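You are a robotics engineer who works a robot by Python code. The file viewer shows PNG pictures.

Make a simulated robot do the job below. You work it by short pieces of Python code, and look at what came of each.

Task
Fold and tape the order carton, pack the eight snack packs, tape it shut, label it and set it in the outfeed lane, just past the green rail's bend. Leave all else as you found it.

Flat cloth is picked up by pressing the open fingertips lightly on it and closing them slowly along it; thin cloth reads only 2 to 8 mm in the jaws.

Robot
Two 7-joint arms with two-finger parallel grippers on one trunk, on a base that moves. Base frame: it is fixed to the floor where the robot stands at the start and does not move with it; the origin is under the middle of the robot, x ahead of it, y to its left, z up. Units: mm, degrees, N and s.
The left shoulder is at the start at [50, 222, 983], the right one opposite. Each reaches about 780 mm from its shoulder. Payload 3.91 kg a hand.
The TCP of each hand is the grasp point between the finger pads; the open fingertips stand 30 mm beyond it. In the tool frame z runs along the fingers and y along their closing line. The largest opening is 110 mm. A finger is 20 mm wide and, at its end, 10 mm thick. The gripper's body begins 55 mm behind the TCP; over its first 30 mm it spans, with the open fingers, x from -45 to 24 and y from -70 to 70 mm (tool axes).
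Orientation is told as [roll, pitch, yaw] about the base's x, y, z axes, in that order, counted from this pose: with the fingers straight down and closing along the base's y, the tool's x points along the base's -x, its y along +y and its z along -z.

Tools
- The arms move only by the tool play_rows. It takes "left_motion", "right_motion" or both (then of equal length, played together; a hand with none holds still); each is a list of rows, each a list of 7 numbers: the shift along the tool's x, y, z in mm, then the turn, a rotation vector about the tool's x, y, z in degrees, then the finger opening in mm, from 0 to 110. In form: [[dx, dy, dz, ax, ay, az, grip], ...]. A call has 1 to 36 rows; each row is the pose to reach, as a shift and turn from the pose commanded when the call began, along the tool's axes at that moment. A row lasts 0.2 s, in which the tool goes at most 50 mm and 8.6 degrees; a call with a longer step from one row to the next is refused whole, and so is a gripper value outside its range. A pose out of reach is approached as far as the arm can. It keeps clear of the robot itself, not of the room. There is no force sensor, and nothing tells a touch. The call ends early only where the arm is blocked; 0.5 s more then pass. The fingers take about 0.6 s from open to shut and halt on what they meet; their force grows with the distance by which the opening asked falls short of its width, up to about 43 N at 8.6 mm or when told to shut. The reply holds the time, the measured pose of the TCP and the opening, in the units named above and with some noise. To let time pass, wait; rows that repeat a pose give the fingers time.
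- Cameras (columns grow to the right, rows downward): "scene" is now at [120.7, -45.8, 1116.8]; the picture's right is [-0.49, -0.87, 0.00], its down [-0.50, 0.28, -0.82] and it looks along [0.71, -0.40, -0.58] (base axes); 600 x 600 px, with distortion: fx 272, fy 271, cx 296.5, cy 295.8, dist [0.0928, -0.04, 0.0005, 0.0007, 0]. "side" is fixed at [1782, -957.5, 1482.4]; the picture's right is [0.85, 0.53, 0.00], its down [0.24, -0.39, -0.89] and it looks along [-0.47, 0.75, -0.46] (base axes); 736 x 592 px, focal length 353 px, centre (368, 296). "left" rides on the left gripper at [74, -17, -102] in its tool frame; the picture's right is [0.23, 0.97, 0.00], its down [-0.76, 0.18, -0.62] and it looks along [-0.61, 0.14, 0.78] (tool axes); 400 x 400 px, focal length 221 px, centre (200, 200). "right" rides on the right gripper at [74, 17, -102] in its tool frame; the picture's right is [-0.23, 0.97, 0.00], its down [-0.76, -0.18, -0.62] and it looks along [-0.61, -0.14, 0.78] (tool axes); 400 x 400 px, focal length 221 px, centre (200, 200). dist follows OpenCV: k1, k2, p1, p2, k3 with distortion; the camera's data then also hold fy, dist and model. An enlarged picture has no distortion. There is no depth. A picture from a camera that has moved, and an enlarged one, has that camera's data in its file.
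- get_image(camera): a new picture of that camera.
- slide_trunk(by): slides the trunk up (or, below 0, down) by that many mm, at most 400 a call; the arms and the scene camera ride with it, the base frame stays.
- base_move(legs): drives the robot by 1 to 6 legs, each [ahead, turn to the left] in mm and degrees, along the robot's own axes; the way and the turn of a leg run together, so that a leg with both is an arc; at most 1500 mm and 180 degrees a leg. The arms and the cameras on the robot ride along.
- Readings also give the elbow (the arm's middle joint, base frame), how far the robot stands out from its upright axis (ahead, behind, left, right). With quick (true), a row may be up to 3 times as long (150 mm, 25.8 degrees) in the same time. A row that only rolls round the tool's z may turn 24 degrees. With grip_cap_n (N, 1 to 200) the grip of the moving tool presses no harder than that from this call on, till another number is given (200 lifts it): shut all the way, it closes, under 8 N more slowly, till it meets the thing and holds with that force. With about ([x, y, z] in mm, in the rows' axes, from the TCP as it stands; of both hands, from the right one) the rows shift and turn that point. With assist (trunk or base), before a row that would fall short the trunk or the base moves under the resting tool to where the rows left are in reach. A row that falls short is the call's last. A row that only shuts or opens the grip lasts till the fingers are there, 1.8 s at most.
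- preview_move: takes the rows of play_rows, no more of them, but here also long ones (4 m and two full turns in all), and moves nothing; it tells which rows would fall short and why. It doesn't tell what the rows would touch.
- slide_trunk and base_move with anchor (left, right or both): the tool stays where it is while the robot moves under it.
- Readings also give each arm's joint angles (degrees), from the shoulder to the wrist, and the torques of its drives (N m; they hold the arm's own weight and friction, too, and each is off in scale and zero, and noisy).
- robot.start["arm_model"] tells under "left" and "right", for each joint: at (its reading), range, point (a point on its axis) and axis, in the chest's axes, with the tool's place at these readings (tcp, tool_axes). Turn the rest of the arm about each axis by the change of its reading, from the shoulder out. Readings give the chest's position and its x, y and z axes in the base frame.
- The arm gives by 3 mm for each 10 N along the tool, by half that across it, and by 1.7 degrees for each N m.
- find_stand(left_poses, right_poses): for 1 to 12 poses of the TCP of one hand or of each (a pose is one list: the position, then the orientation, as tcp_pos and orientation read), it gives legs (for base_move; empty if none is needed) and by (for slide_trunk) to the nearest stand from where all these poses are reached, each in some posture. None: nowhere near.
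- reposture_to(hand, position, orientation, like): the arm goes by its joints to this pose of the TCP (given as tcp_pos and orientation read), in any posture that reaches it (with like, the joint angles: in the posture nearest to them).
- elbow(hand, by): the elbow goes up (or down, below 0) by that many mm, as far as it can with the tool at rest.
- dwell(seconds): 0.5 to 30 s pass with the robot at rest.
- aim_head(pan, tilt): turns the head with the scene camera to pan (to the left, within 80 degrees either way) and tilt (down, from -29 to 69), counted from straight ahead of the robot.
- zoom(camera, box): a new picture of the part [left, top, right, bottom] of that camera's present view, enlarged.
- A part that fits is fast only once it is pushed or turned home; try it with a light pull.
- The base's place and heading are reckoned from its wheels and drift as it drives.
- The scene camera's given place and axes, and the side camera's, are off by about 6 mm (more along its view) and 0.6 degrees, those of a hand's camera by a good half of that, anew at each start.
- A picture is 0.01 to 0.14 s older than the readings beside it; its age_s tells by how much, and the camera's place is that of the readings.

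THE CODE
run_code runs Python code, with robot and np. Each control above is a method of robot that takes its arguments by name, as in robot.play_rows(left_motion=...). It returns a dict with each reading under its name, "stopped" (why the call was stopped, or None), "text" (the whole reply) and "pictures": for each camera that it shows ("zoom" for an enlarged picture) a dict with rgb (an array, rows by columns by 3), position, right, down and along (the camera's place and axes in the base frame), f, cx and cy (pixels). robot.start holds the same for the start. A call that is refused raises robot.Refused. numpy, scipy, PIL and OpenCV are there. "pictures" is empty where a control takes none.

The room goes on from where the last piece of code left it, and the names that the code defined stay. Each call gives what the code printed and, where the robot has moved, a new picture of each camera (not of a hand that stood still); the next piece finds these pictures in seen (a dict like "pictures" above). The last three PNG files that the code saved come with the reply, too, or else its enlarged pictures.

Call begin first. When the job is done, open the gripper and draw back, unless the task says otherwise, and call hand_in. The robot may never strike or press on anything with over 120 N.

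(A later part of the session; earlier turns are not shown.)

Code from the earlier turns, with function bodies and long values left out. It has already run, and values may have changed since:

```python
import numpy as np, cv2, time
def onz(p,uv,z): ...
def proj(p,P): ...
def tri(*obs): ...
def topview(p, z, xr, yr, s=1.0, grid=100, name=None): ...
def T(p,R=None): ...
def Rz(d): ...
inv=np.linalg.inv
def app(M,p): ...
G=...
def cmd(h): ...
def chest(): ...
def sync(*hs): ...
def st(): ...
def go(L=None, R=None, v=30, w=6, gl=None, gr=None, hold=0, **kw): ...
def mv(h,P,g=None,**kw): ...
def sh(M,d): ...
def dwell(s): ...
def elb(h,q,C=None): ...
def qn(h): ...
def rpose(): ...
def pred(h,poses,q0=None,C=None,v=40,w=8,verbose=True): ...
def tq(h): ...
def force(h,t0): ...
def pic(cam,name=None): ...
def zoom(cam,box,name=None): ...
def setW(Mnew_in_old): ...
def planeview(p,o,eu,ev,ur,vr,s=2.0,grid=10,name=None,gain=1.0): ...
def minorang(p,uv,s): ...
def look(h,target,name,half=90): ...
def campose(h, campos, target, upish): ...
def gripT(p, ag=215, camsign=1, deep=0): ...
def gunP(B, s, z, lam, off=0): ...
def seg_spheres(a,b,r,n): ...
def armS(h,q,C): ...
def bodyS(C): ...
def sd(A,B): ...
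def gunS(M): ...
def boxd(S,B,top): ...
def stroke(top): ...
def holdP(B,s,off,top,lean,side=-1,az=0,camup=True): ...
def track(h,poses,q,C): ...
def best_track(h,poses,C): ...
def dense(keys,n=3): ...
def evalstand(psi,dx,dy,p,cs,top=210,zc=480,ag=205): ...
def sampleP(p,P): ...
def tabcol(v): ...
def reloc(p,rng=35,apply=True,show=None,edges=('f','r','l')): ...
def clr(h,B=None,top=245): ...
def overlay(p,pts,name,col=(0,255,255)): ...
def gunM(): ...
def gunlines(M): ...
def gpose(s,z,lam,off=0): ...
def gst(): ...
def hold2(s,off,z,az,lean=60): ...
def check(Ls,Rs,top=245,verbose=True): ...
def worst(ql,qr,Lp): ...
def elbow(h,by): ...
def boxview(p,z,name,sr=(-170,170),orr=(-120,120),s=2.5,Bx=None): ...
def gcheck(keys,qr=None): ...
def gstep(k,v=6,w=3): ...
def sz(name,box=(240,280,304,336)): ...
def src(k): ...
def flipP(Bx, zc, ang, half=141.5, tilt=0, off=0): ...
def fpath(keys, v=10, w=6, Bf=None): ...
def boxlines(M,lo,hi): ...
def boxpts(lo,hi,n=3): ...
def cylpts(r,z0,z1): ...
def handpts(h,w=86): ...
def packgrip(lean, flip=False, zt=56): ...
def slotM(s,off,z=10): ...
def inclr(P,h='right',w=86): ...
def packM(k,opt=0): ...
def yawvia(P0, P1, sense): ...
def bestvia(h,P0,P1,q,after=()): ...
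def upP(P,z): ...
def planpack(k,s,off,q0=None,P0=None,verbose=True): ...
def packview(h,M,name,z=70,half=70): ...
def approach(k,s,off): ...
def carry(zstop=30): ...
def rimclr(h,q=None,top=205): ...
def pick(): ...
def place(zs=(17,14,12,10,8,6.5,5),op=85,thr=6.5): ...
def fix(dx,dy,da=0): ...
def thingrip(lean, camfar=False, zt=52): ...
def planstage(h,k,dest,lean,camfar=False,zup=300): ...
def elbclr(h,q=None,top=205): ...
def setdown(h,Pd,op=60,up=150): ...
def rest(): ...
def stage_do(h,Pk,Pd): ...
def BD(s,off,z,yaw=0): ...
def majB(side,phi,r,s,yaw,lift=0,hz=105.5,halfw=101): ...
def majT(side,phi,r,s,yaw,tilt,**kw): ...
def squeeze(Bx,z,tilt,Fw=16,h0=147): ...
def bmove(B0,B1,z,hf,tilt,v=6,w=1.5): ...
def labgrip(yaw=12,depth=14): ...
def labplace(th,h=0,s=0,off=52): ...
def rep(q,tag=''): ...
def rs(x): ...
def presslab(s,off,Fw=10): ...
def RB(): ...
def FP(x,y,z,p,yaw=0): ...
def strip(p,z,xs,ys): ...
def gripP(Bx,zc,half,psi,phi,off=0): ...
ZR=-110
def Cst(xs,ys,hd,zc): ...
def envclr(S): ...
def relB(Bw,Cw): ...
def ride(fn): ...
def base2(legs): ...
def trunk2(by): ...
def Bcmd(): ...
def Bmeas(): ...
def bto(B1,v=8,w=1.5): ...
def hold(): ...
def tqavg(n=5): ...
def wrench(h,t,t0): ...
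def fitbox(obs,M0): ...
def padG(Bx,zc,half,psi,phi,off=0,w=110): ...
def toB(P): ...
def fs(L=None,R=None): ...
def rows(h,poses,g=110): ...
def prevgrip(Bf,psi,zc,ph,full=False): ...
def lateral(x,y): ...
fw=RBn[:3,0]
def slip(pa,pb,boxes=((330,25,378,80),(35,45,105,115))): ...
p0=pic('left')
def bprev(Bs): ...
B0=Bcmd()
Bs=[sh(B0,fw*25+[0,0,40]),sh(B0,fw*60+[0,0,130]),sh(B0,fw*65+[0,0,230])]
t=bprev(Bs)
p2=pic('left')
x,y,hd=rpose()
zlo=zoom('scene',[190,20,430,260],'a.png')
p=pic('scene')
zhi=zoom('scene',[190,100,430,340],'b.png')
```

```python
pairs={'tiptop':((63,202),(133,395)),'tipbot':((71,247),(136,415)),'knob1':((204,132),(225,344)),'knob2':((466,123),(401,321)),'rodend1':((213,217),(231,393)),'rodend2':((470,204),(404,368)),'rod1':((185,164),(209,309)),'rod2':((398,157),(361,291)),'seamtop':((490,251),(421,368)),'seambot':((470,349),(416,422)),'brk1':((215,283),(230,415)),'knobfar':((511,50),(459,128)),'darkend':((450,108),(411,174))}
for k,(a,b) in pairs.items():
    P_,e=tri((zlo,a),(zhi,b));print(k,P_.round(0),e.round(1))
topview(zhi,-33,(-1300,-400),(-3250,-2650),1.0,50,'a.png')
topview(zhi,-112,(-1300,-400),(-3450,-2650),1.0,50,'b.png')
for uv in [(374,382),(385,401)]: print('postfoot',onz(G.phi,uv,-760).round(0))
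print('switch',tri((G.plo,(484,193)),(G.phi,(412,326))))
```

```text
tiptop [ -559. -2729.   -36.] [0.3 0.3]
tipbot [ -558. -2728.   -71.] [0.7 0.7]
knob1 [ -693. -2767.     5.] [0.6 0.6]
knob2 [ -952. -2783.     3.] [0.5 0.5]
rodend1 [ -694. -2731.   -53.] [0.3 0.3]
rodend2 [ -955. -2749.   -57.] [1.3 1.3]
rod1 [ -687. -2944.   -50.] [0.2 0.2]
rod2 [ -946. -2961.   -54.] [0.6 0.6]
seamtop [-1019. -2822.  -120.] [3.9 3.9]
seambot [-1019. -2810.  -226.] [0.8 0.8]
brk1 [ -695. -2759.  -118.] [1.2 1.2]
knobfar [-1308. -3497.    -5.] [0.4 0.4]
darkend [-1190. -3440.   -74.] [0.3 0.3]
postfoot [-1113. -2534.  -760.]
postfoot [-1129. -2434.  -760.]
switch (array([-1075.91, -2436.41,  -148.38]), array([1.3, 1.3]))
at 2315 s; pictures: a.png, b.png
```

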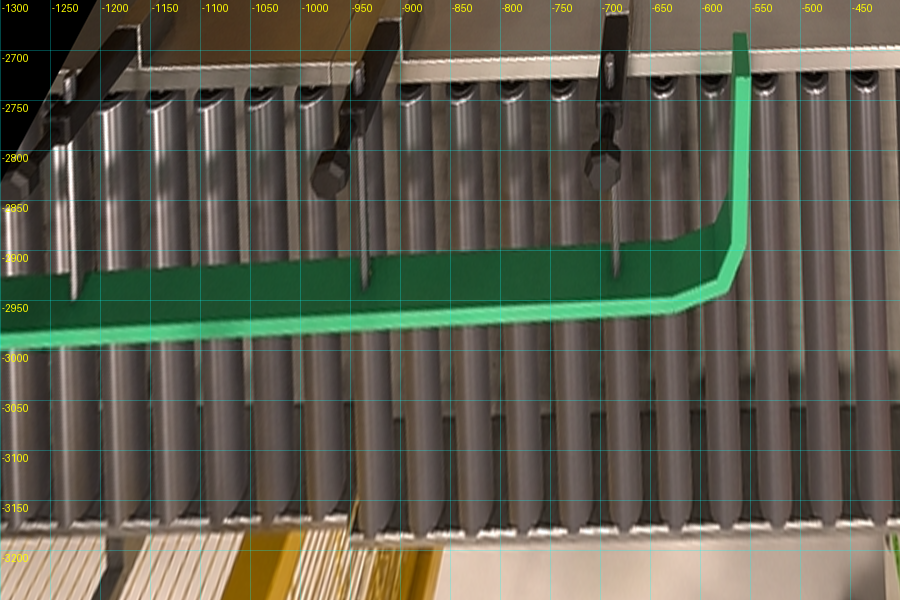

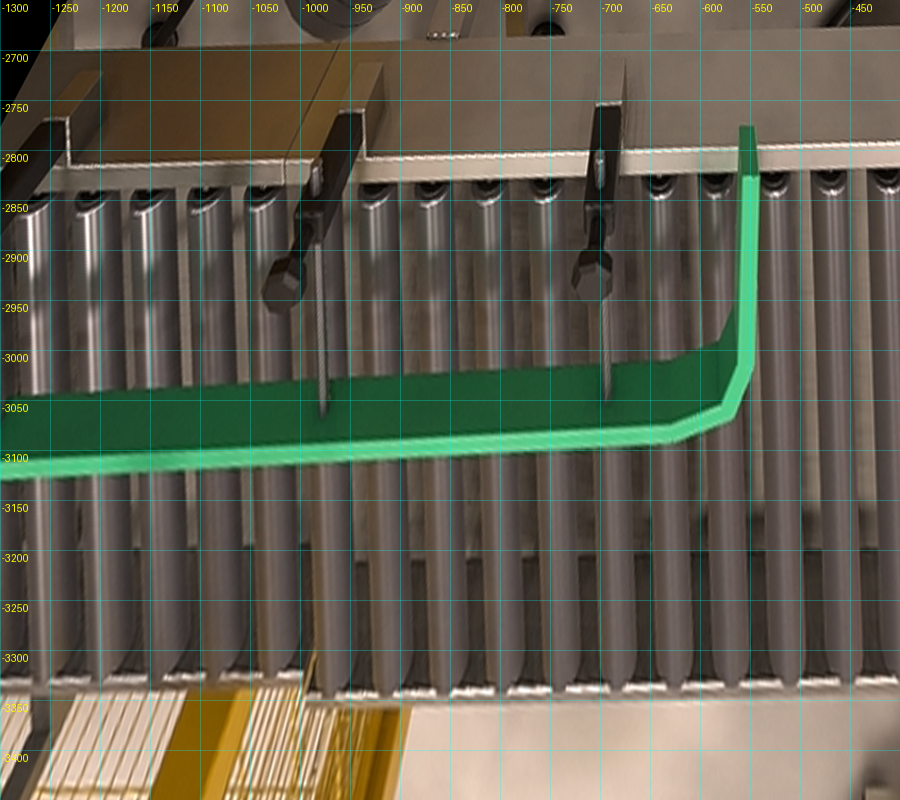

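```python
M=T([-559,-2729,0],Rz(0.7))@T([584,2727,0]);setW(M);print(rpose())
p=pic('scene')
for z in (-240,-280): print('knee',[app(inv(RB()),onz(p,uv,z)).round(0) for uv in [(232,566),(340,542)]])
BT=T([-820,-3115,ZR],Rz(1.5))
RBn=RB()
assert bto(RBn@T([520,0,50],Rz(90)),v=8);hold();print(slip(p2,pic('left')),G.r['stands out'],qn('left'),qn('right'))
B0=Bcmd();dl=inv(B0)@cmd('left');dr=inv(B0)@cmd('right');zc=chest()[2,3];print(zc)
for xs,ys in ((-611,-2540),(-611,-2555),(-630,-2550)):
    S_=T([xs,ys,0],Rz(-90));rel=lambda Bw: RBn@inv(S_)@Bw
    print(xs,ys,bprev([rel(sh(BT,[0,0,160])),rel(sh(BT,[0,0,60])),rel(sh(BT,[0,0,-6]))])[:300])
    C_=Cst(xs,ys,-90,zc)
    for h,d_ in (('left',dl),('right',dr)):
        q=qn(h)
        for dz in (160,80,-6):
            q,e,m=pred(h,[sh(BT,[0,0,dz])@d_],q0=q,C=C_,verbose=False)
            print('  ',h,dz,q.round(0),'err %.1f'%e,{k:round(v) for k,v in envclr(armS(h,q,C_)).items()},elb(h,q,C_).round(0))
```

```text
(np.float64(-614.0374532070844), np.float64(-1842.1224984603316), np.float64(-90.73297394627572))
knee [array([ 141.,  117., -240.]), array([ 139., -112., -240.])]
knee [array([ 142.,  124., -280.]), array([ 139., -117., -280.])]
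carton [ -619.  -2359.7    52.2] yaw -0.4 up [-0.01 -0.01  1.  ] gap 209.7 cmdgap 187.2 tq [14.2 -9.6  7.6  9.5  2.6  4.2 -0.1] [ 11.8 -10.2   5.2   9.1   3.    4.1  -0.2]
[(2, 1, 0.98), (-1, -1, 0.96)] [525.0, 293.0, 465.0, 472.0] [ 48.8  38.2 -57.6 101.6  59.2 -67.2  47.3] [ 48.6  39.8 -57.5 102.5  59.8 -66.5  46.8]
453.09999999999934
-611 -2540 every row is in reach
   left 160 [ 60.  -1. -65.  64.  49. -63.  53.] err 0.0 {'fence': 378, 'plane': 376, 'rail': 222, 'knob': 280} [ -413. -2851.   311.]
   left 80 [ 54.  -4. -67.  54.  48. -52.  47.] err 0.0 {'fence': 394, 'plane': 376, 'rail': 157, 'knob': 221} [ -427. -2835.   287.]
   left -6 [ 52. -13. -71.  28.  58. -36.  33.] err 0.0 {'fence': 426, 'plane': 376, 'rail': 73, 'knob': 174} [ -474. -2819.   282.]
   right 160 [ 50.  51. -48.  75.  89. -66.   3.] err 0.0 {'fence': 17, 'plane': 17, 'rail': 221, 'knob': 280} [-1056. -2750.   336.]
   right 80 [ 44.  46. -49.  65.  89. -59.  -6.] err 0.0 {'fence': 37, 'plane': 37, 'rail': 157, 'knob': 222} [-1036. -2752.   307.]
   right -6 [ 42.  36. -49.  47.  91. -53. -21.] err 0.0 {'fence': 81, 'plane': 75, 'rail': 72, 'knob': 174} [ -996. -2766.   276.]
-611 -2555 every row is in reach
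   left 160 [ 58.   0. -65.  69.  47. -65.  56.] err 0.0 {'fence': 378, 'plane': 376, 'rail': 222, 'knob': 280} [ -405. -2863.   304.]
   left 80 [ 53.  -2. -68.  59.  45. -54.  51.] err 0.0 {'fence': 394, 'plane': 376, 'rail': 157, 'knob': 221} [ -417. -2846.   279.]
   left -6 [ 49.  -9. -71.  38.  50. -39.  40.] err 0.0 {'fence': 426, 'plane': 376, 'rail': 73, 'knob': 174} [ -454. -2830.   268.]
   right 160 [ 48.  54. -48.  79.  89. -65.   5.] err 0.0 {'fence': 7, 'plane': 7, 'rail': 221, 'knob': 280} [-1066. -2752.   338.]
   right 80 [ 42.  49. -50.  70.  89. -57.  -4.] err 0.0 {'fence': 26, 'plane': 26, 'rail': 157, 'knob': 222} [-1047. -2754.   308.]
   right -6 [ 39.  39. -50.  53.  91. -52. -18.] err 0.0 {'fence': 67, 'plane': 62, 'rail': 72, 'knob': 174} [-1011. -2766.   275.]
-630 -2550 every row is in reach
   left 160 [ 58.   3. -64.  71.  49. -65.  54.] err 0.0 {'fence': 378, 'plane': 376, 'rail': 222, 'knob': 280} [ -409. -2858.   303.]
   left 80 [ 52.   1. -67.  61.  46. -54.  50.] err 0.0 {'fence': 394, 'plane': 376, 'rail': 157, 'knob': 221} [ -421. -2841.   277.]
   left -6 [ 48.  -6. -69.  41.  50. -40.  39.] err 0.0 {'fence': 426, 'plane': 376, 'rail': 73, 'knob': 174} [ -457. -2825.   263.]
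   right 160 [ 49.  52. -49.  80.  87. -65.   7.] err 0.0 {'fence': -5, 'plane': -5, 'rail': 221, 'knob': 280} [-1078. -2755.   335.]
   right 80 [ 43.  47. -50.  71.  87. -57.  -1.] err 0.0 {'fence': 14, 'plane': 14, 'rail': 157, 'knob': 222} [-1059. -2755.   305.]
   right -6 [ 40.  38. -50.  54.  89. -51. -15.] err 0.0 {'fence': 56, 'plane': 50, 'rail': 72, 'knob': 174} [-1023. -2765.   273.]
at 2319 s; pictures: scene, right, left, side
```

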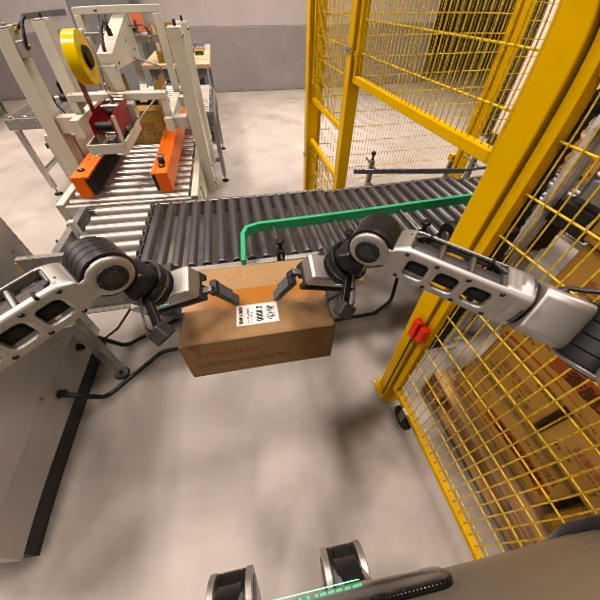

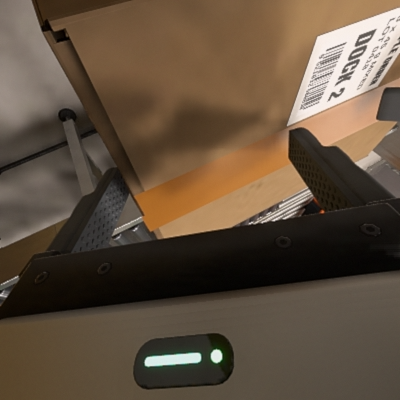

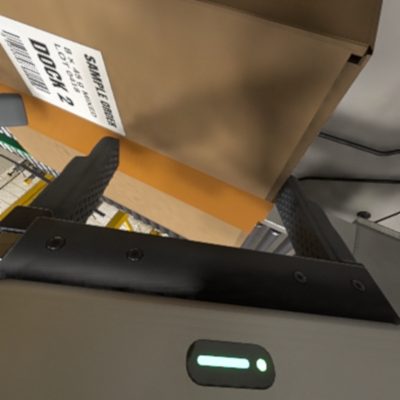

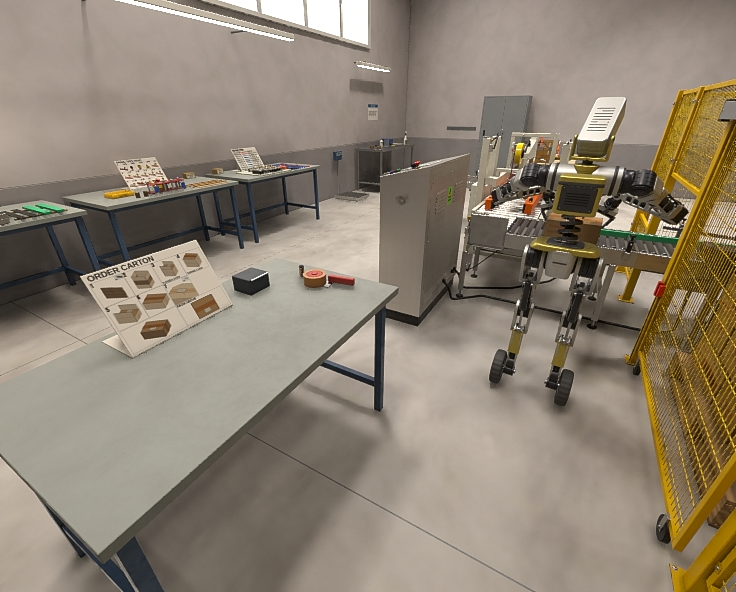

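```python
r=elbow('right',-85);hold();print(slip(p2,pic('left')),r['stands out'],qn('right'))
assert tq('left')[1]<-7
x,y,hd=rpose()
base2([[0,-89.4-hd]]);print(rpose())
base2([[450,0]]);print(rpose(),slip(p2,pic('left')));hold()
p=pic('scene','a.png')
```

```text
carton [ -619.1 -2359.     52.6] yaw -0.4 up [-0.01 -0.01  1.  ] gap 211.3 cmdgap 187.2 tq [14.8 -9.2  8.  10.   2.7  4.2 -0. ] [ 11.  -10.9  -0.9   8.8   4.2   3.2  -0.3]
[(4, 1, 0.97), (-1, 0, 0.94)] [525.0, 293.0, 466.0, 394.0] [ 29.8  22.1 -27.5 102.6  44.3 -85.8  31.4]
(np.float64(-612.9815624556268), np.float64(-1844.840051536352), np.float64(-89.43297394627572))
(np.float64(-600.7299703102938), np.float64(-2290.0985702531802), np.float64(-89.13297394627571)) [(4, -1, 0.85), (-1, -1, 0.94)]
carton [ -597.4 -2806.6    53.2] yaw 1.1 up [-0.01 -0.01  1.  ] gap 209.2 cmdgap 187.2 tq [14.4 -9.3  7.6  9.5  2.7  4.3 -0.1] [ 10.8 -10.6  -1.2   8.5   4.4   3.2  -0.2]
at 2329 s; pictures: scene, right, left, side, a.png
```

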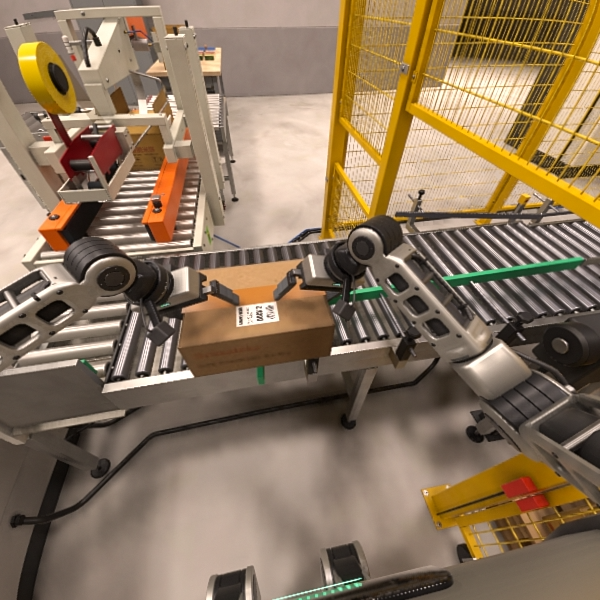

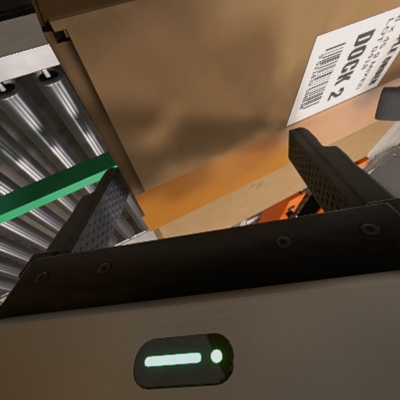

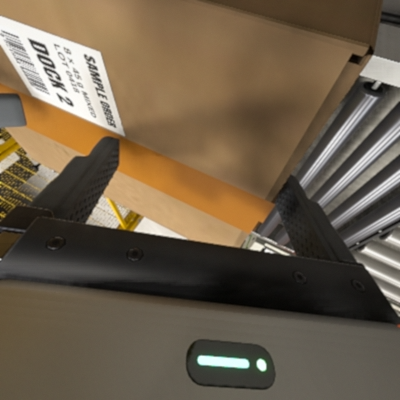

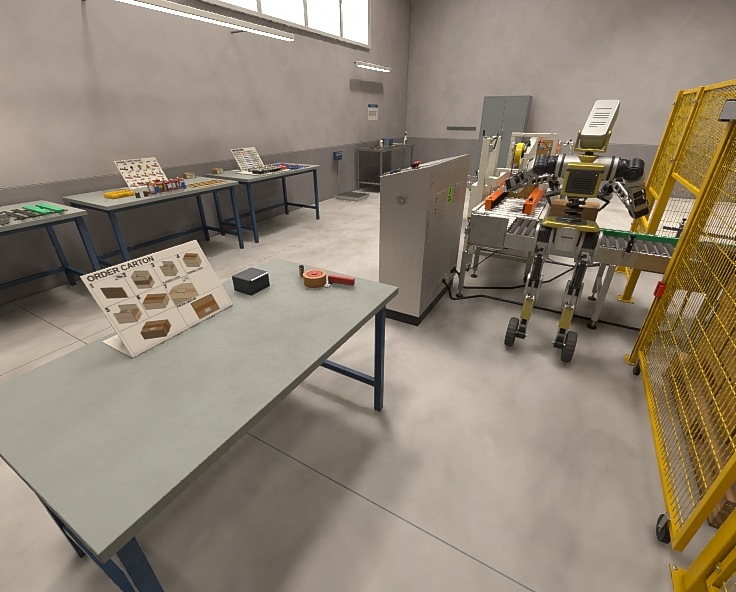

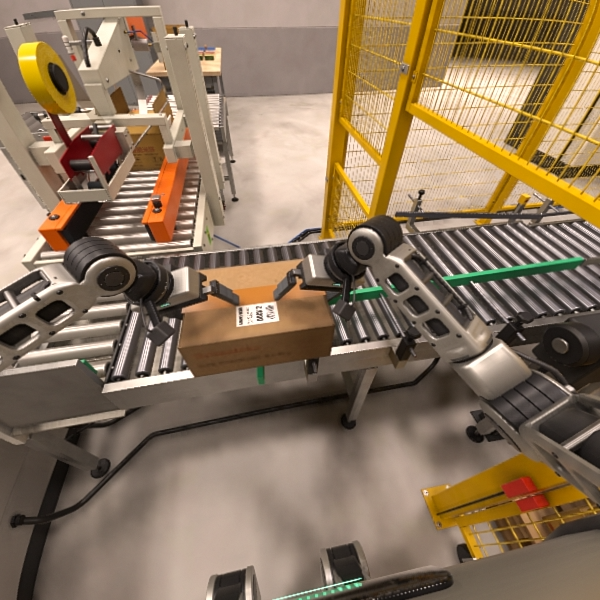

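```python
print('tipbot',onz(p,(261,383),-70).round(0),'leg',onz(p,(349,423),-760).round(0),'frame',onz(p,(230,377),-112).round(0))
x,y,hd=rpose()
base2([[y+2552,-0.8]]);print(rpose(),slip(p2,pic('left')));hold()
p=pic('scene','a.png')
topview(p,-34,(-1200,-300),(-3300,-2600),1.0,50,'b.png')
print({k:round(v) for k,v in envclr(armS('right',qn('right'),chest())).items()})
```

```text
tipbot [ -580. -2729.   -70.] leg [ -926. -2816.  -760.] frame [ -497. -2780.  -112.]
(np.float64(-600.2657360555247), np.float64(-2550.240617001791), np.float64(-89.73297394627572)) [(20, 20, 0.57), (-1, -1, 0.94)]
carton [ -600.9 -3064.9    52.5] yaw 0.3 up [-0.01 -0.01  1.  ] gap 210.5 cmdgap 187.2 tq [13.7 -9.2  7.2  9.9  2.7  4.3 -0. ] [ 10.8 -10.6  -1.2   8.7   4.4   3.2  -0.2]
{'fence': 166, 'plane': 148, 'rail': 200, 'knob': 177}
at 2331 s; pictures: scene, right, left, side, a.png, b.png
```

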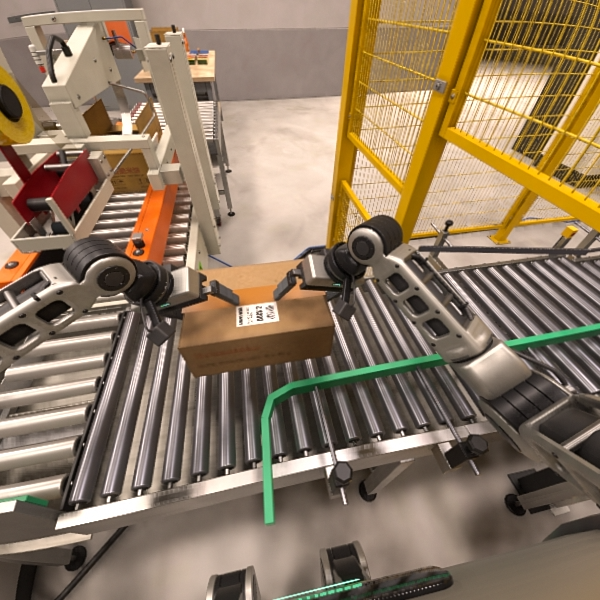

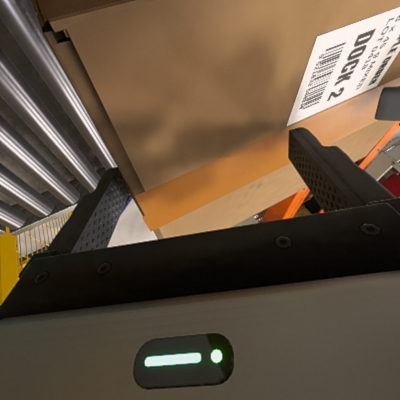

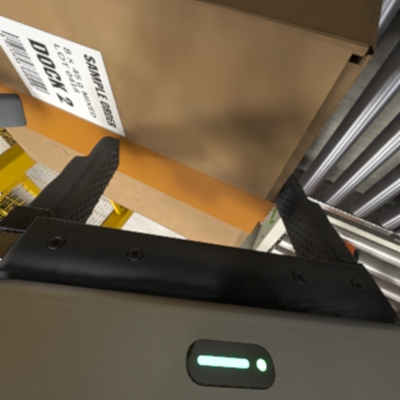

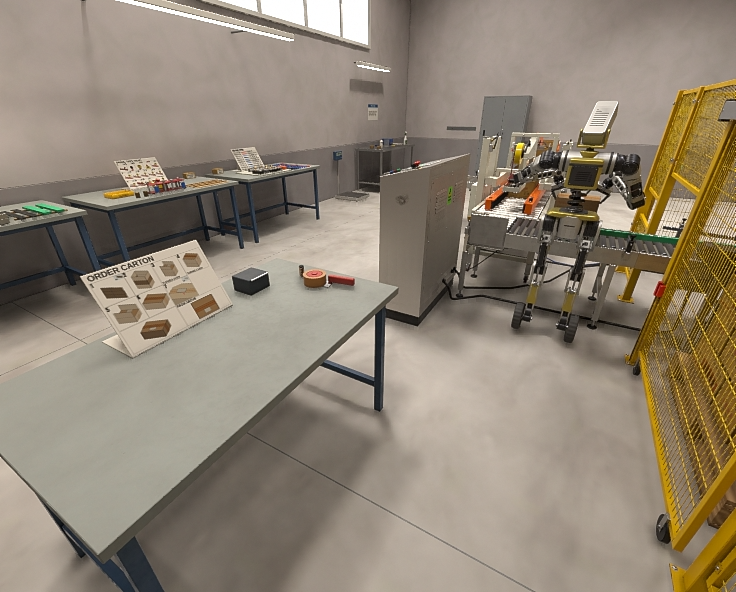

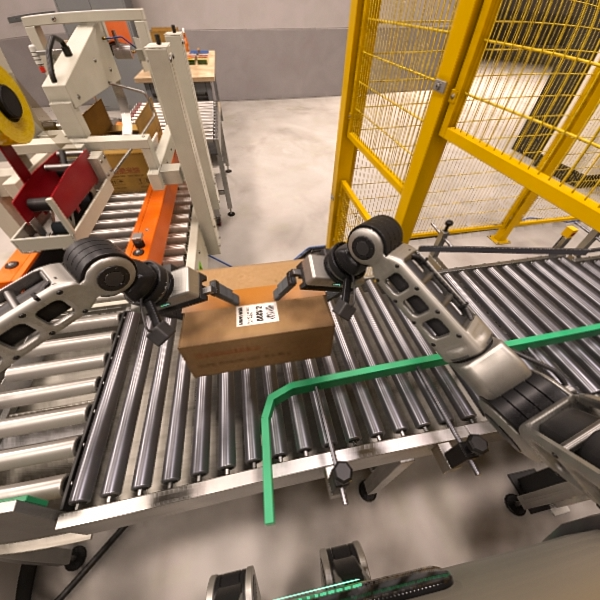

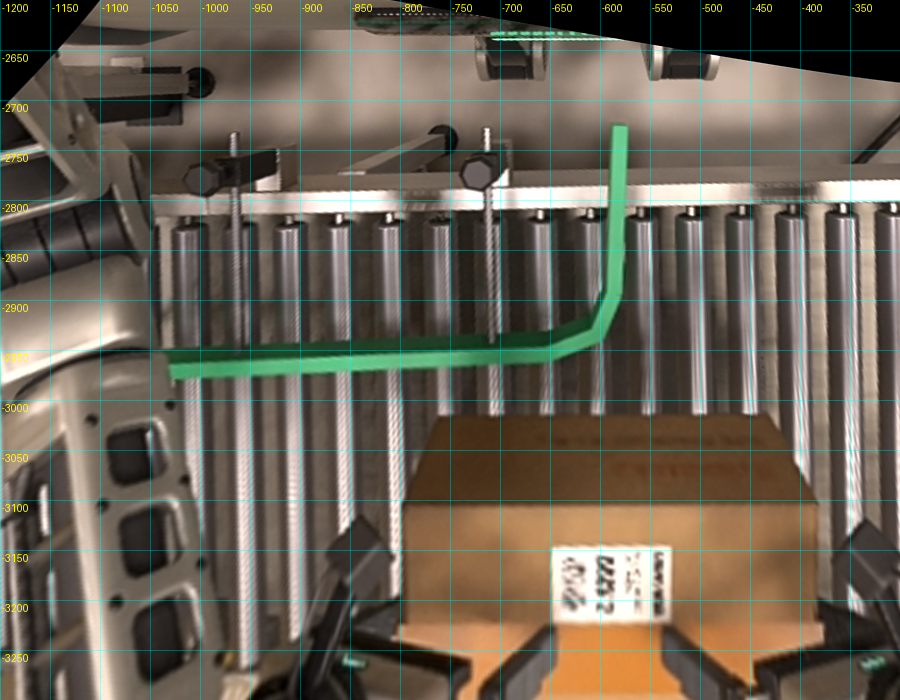

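```python
BT=T([-815,-3117,ZR],Rz(1.8))
Bs=[T([-660,-3117,20],Rz(1.0)),T([-740,-3117,0],Rz(1.5)),sh(BT,[0,0,90])]
t=bprev(Bs+[sh(BT,[0,0,-8])]);print(t);assert 'every row is in reach' in t
for b in Bs:
    assert bto(b,v=7);hold()
    e=envclr(armS('right',qn('right'),chest()));print({k:round(v) for k,v in e.items()},G.r['stands out'],qn('left'),qn('right'))
    if e['fence']<60: break
p=pic('scene','a.png')
Bm=Bmeas();print([proj(p,app(Bm,np.array(c,float))).round(0) for c in [(141,102,108),(-141,102,108),(141,102,0),(-141,102,0)]])
zs=look('scene',app(Bm,np.array([0,0,50.])),'b.png',half=120)
print([proj(zs,app(Bm,np.array(c,float))).round(0) for c in [(141,102,108),(-141,102,108),(141,102,0),(-141,102,0),(141,-102,108),(-141,-102,108)]])
```

```text
every row is in reach
carton [ -659.1 -3113.3    22.3] yaw 1.1 up [-0.01 -0.01  1.  ] gap 210.2 cmdgap 187.2 tq [ 15.5 -10.6   7.5  10.3   2.5   3.9  -0.1] [12.3 -9.8 -0.7  8.8  4.7  1.8 -0.2]
{'fence': 149, 'plane': 135, 'rail': 201, 'knob': 186} [573.0, 293.0, 399.0, 407.0] [ 51.7  23.8 -60.7  83.5  54.9 -63.7  44.7] [ 33.3  24.5 -24.2  86.2  50.8 -79.4  17. ]
carton [ -738.6 -3115.      3. ] yaw 1.3 up [-0.01 -0.01  1.  ] gap 210.5 cmdgap 187.2 tq [ 16.7 -14.4   7.1  10.6   2.3   4.1  -0. ] [11.3 -7.4 -0.1  9.4  5.   1.  -0.2]
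{'fence': 116, 'plane': 103, 'rail': 185, 'knob': 191} [575.0, 293.0, 332.0, 438.0] [ 52.1  10.8 -63.7  73.6  47.6 -61.6  49.4] [ 31.   31.1 -19.   80.2  58.  -77.1   5.2]
carton [ -813.6 -3113.5   -16.8] yaw 1.8 up [-0.01 -0.01  1.  ] gap 211.1 cmdgap 187.2 tq [ 17.1 -15.3   7.2  10.6   2.    4.2  -0.1] [12.  -6.5  0.   8.8  4.9 -0.2 -0.3]
{'fence': 80, 'plane': 74, 'rail': 168, 'knob': 203} [575.0, 293.0, 293.0, 459.0] [ 53.7  -3.  -67.   57.7  43.9 -56.4  51.5] [ 30.9  35.4 -15.   69.8  64.3 -75.9  -8.2]
[array([297., 333.]), array([420., 314.]), array([297., 359.]), array([405., 341.])]
[array([194., 370.]), array([499., 321.]), array([193., 436.]), array([464., 389.]), array([155., 214.]), array([407., 181.])]
at 2339 s; pictures: scene, right, left, side, a.png, b.png
```

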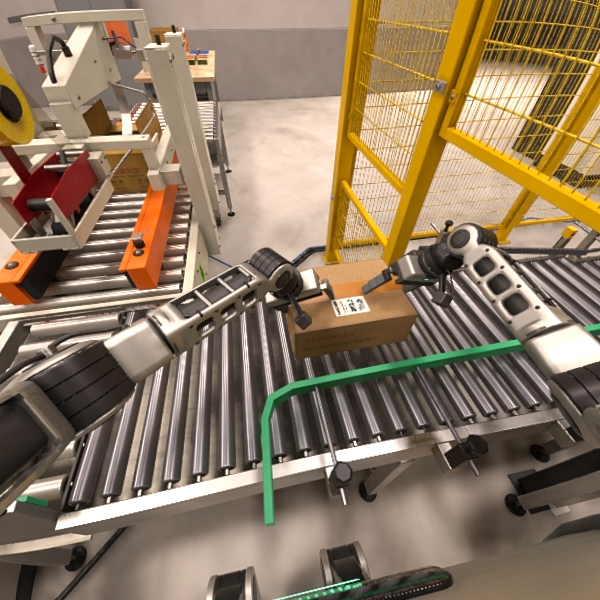

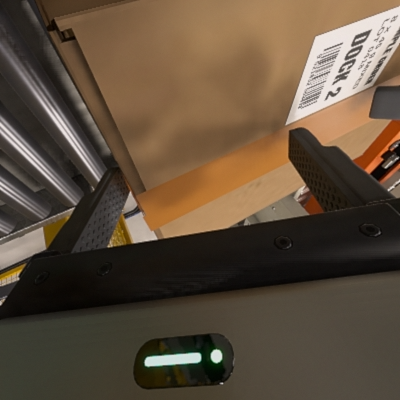

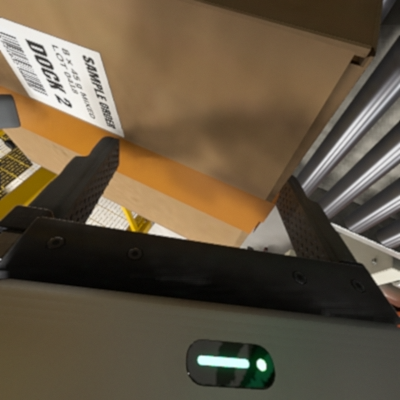

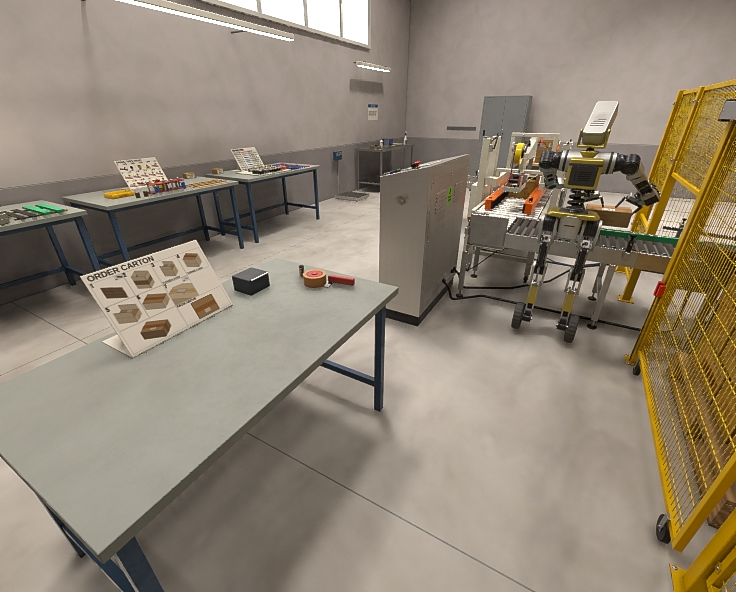

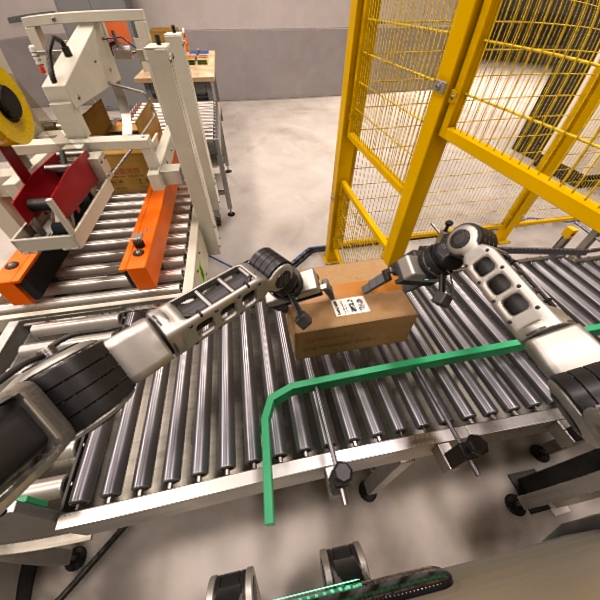

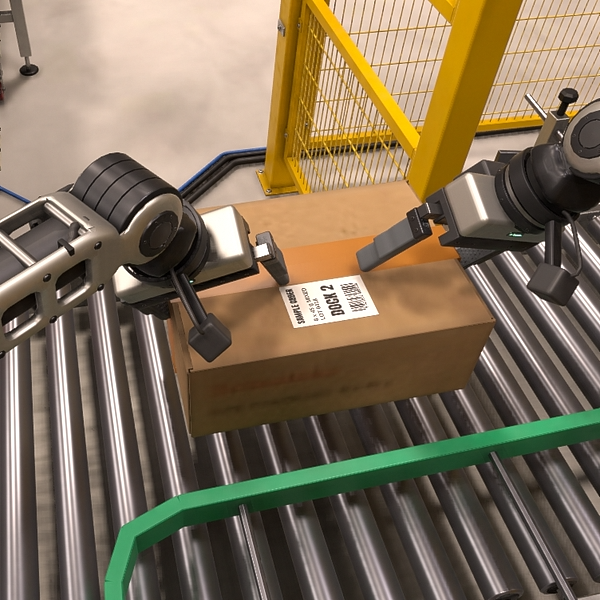

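```python
trunk2(-20);hold()
t=bprev([sh(BT,[0,0,18]),sh(BT,[0,0,-14])]);print(t);assert 'every row is in reach' in t
assert bto(sh(BT,[0,0,18]),v=6);hold()
tl2,tr2=tq('left'),tq('right');e0=Bmeas()[2,3]-Bcmd()[2,3]
for dz in np.arange(15,-15,-2.5):
    assert bto(sh(BT,[0,0,dz]),v=3)
    lag=Bmeas()[2,3]-Bcmd()[2,3]-e0
    print(dz,'meas z %.1f'%Bmeas()[2,3],'lag %.1f'%lag,force('left',tl2).round(1),force('right',tr2).round(1))
    if lag>2.8: break
zs=look('scene',app(Bmeas(),np.array([0,0,50.])),'a.png',half=110)
```

```text
carton [ -814.8 -3113.8   -35.3] yaw 1.8 up [-0.01 -0.01  1.  ] gap 211.1 cmdgap 187.2 tq [ 16.  -15.6   6.8  11.2   2.    4.3  -0.1] [11.2 -6.4  0.   8.8  4.9 -0.2 -0.2]
every row is in reach
carton [ -813.5 -3112.2   -87. ] yaw 1.8 up [-0.01 -0.    1.  ] gap 210.0 cmdgap 187.2 tq [ 16.1 -16.4   6.1  10.7   2.    3.9  -0.2] [11.6 -6.7 -0.2  8.7  4.5 -0.9 -0.2]
15.0 meas z -90.1 lag -0.2 [1.9 4.1 2.5] [ 0.  -0.8 -0.4]
12.5 meas z -91.8 lag 0.7 [3.3 4.2 4.4] [ 0.  -1.9 -1.4]
10.0 meas z -94.4 lag 0.6 [2.8 3.5 2.9] [ 0.1 -1.1 -0.7]
7.5 meas z -98.2 lag -0.7 [2.7 4.  4.3] [-0.1 -0.4 -0.4]
5.0 meas z -100.2 lag -0.2 [1.8 4.1 3.8] [ 0.9 -1.3 -1. ]
2.5 meas z -102.7 lag -0.2 [0.2 2.1 1.8] [0.4 1.  0.2]
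0.0 meas z -104.8 lag 0.2 [3.5 4.8 3.8] [ 0.6 -1.4 -0.7]
-2.5 meas z -107.3 lag 0.2 [1.3 2.9 2.2] [ 0.5 -2.  -1.1]
-5.0 meas z -108.1 lag 1.8 [ 1.3  1.3 -2.4] [ 0.9 -2.  -2.2]
-7.5 meas z -109.9 lag 2.6 [ 1.8  2.  -4.9] [ 1.  -1.7 -2.9]
-10.0 meas z -110.9 lag 4.1 [ 1.9  0.6 -9.4] [ 1.5 -0.7 -4. ]
at 2349 s; pictures: scene, right, left, side, a.png
```

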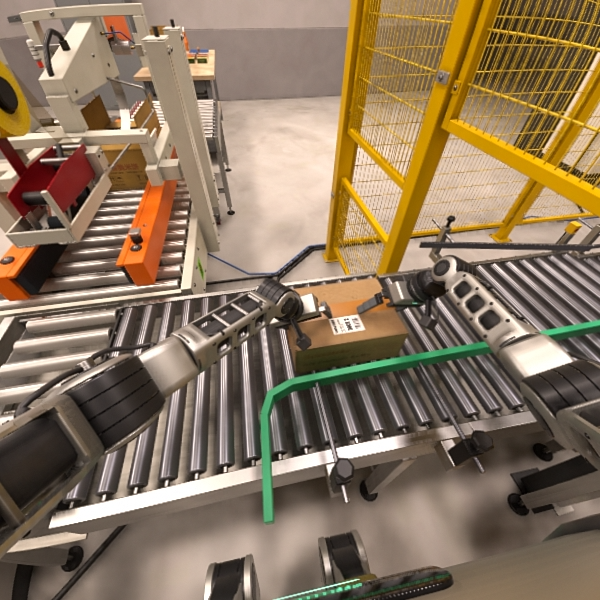

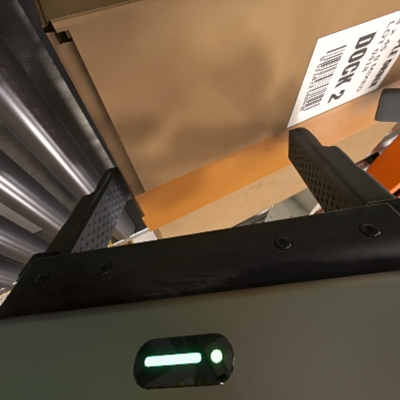

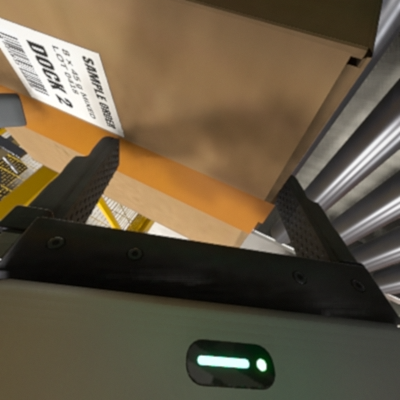

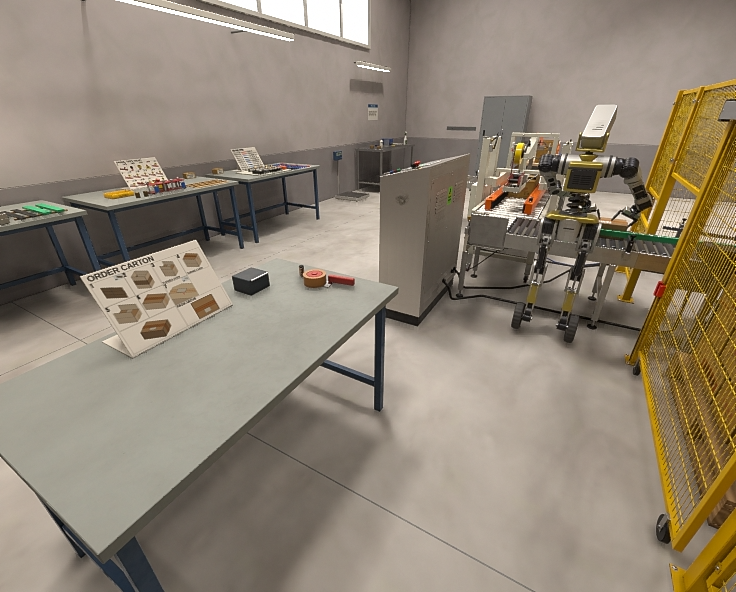

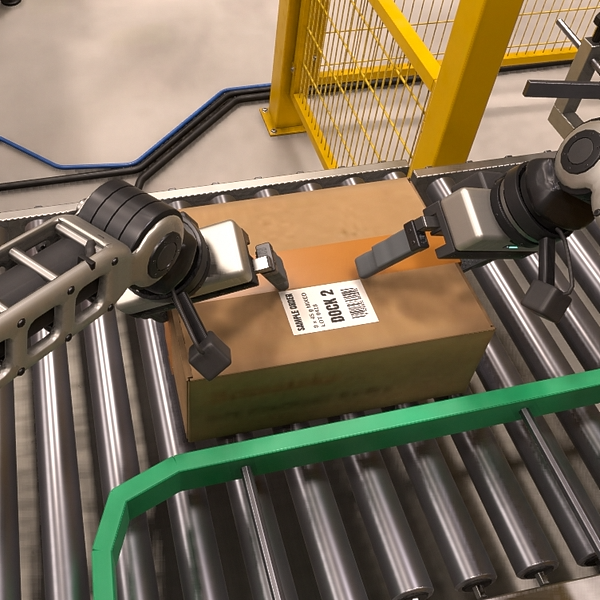

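```python
assert bto(sh(BT,[0,0,-6]),v=2)
sv=BT[:3,0];L0,R0_=cmd('left'),cmd('right')
go(L=sh(L0,sv*15+[0,0,2]),R=sh(R0_,-sv*15+[0,0,2]),v=1.5)
go(L=sh(L0,sv*27+[0,0,8]),R=sh(R0_,-sv*27+[0,0,8]),v=4)
print({k:round(v) for k,v in envclr(armS('right',qn('right'),chest())).items()})
zs=look('scene',app(BT,np.array([0,0,50.])),'a.png',half=110)
go(L=sh(L0,sv*30+[0,0,65]),R=sh(R0_,-sv*27+[0,0,65]),v=8);sync('left','right')
print({k:round(v) for k,v in envclr(armS('right',qn('right'),chest())).items()})
go(L=sh(cmd('left'),[150,0,60]),R=sh(cmd('right'),[60,0,50]),v=12);sync('left','right')
print({k:round(v) for k,v in envclr(armS('right',qn('right'),chest())).items()});st()
zs=look('scene',app(BT,np.array([0,0,50.])),'b.png',half=110)
```

```text
{'fence': 111, 'plane': 51, 'rail': 83, 'knob': 177}
{'fence': 72, 'plane': 51, 'rail': 141, 'knob': 185}
{'fence': 107, 'plane': 89, 'rail': 186, 'knob': 180}
left pos [ -542.9 -3090.1   142.2] z [-0.45 -0.35 -0.82] y [ 0.89 -0.14 -0.42] w 109.9 err [0. 0. 0.] aerr [0. 0. 0.] q [ 51.  27. -59.  87.  58. -63.  44.]
right pos [ -876.8 -3096.5   131.7] z [ 0.47 -0.32 -0.82] y [0.88 0.2  0.42] w 109.6 err [0. 0. 0.] aerr [0. 0. 0.] q [ 33.  34. -15.  78.  64. -81.  -0.]
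chest [ -600.4 -2551.4   433.7] hd -89.9 t 2359.2
at 2359 s; pictures: scene, right, left, side, a.png, b.png
```

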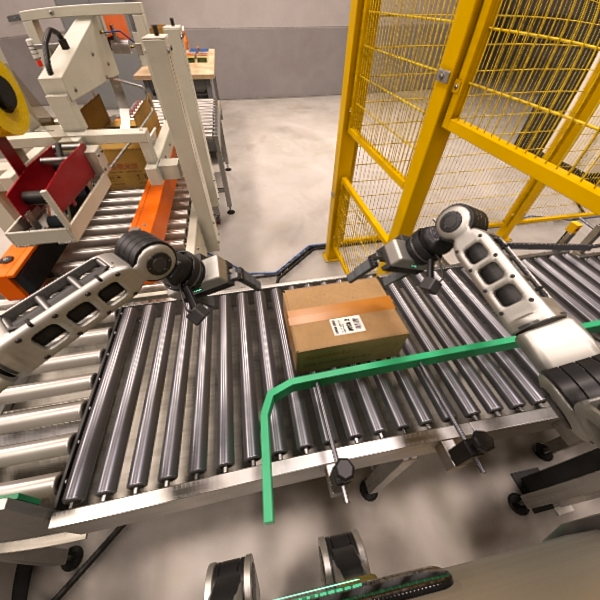

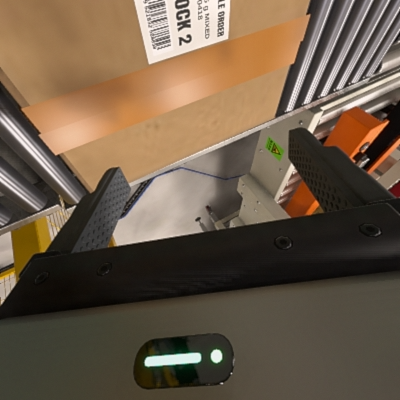

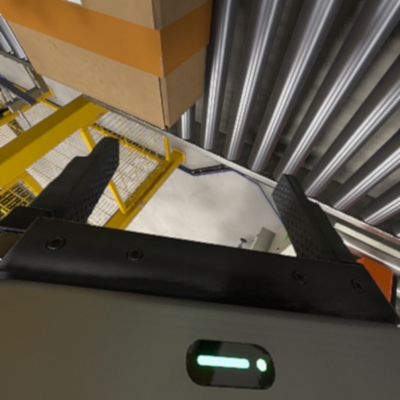

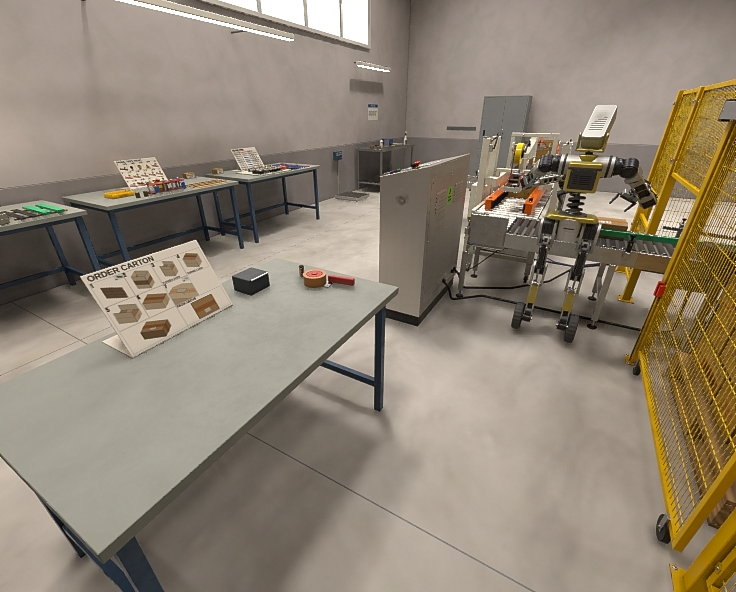

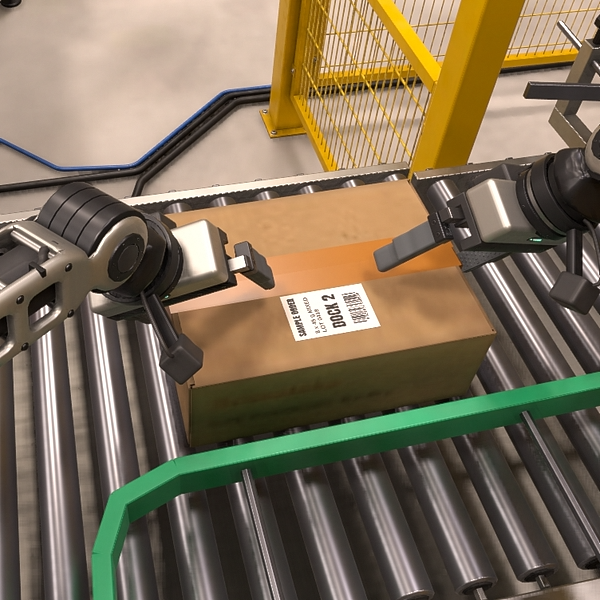

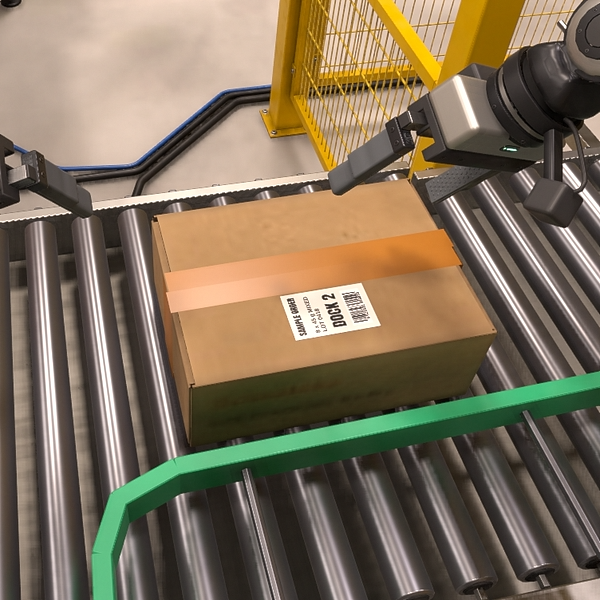

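```python
go(R=sh(cmd('right'),[60,110,110]),v=15)
Lp=campose('left',app(BT,np.array([400,60,170.])),app(BT,np.array([141,0,55.])),[0,0,1]) if False else None
zs=look('scene',app(BT,np.array([0,0,80.])),None,half=80)
planeview(zs,app(BT,np.array([0,0,108.5])),-BT[:3,0],-BT[:3,1],(-170,170),(-120,170),2.5,20,'a.png')
Lp=sh(cmd('left'),[90,-10,-110])
a=pred('left',[Lp]);assert a[1]<1.5
print({k:round(v) for k,v in envclr(armS('left',a[0],chest())).items()})
mv('left',Lp,v=15)
zl=look('left',app(BT,np.array([141,0,60.])),'b.png',half=90)
zr=look('right',app(BT,np.array([0,0,108.])),'c.png',half=130)
```

```text
left [ 43.  32. -58.  72.  68. -49.  21.] err 0.0 minmargin 52 elb [ -234. -2785.   248.]
{'fence': 676, 'plane': 650, 'rail': 201, 'knob': 344}
at 2364 s; pictures: scene, right, left, side, a.png, b.png, c.png
```

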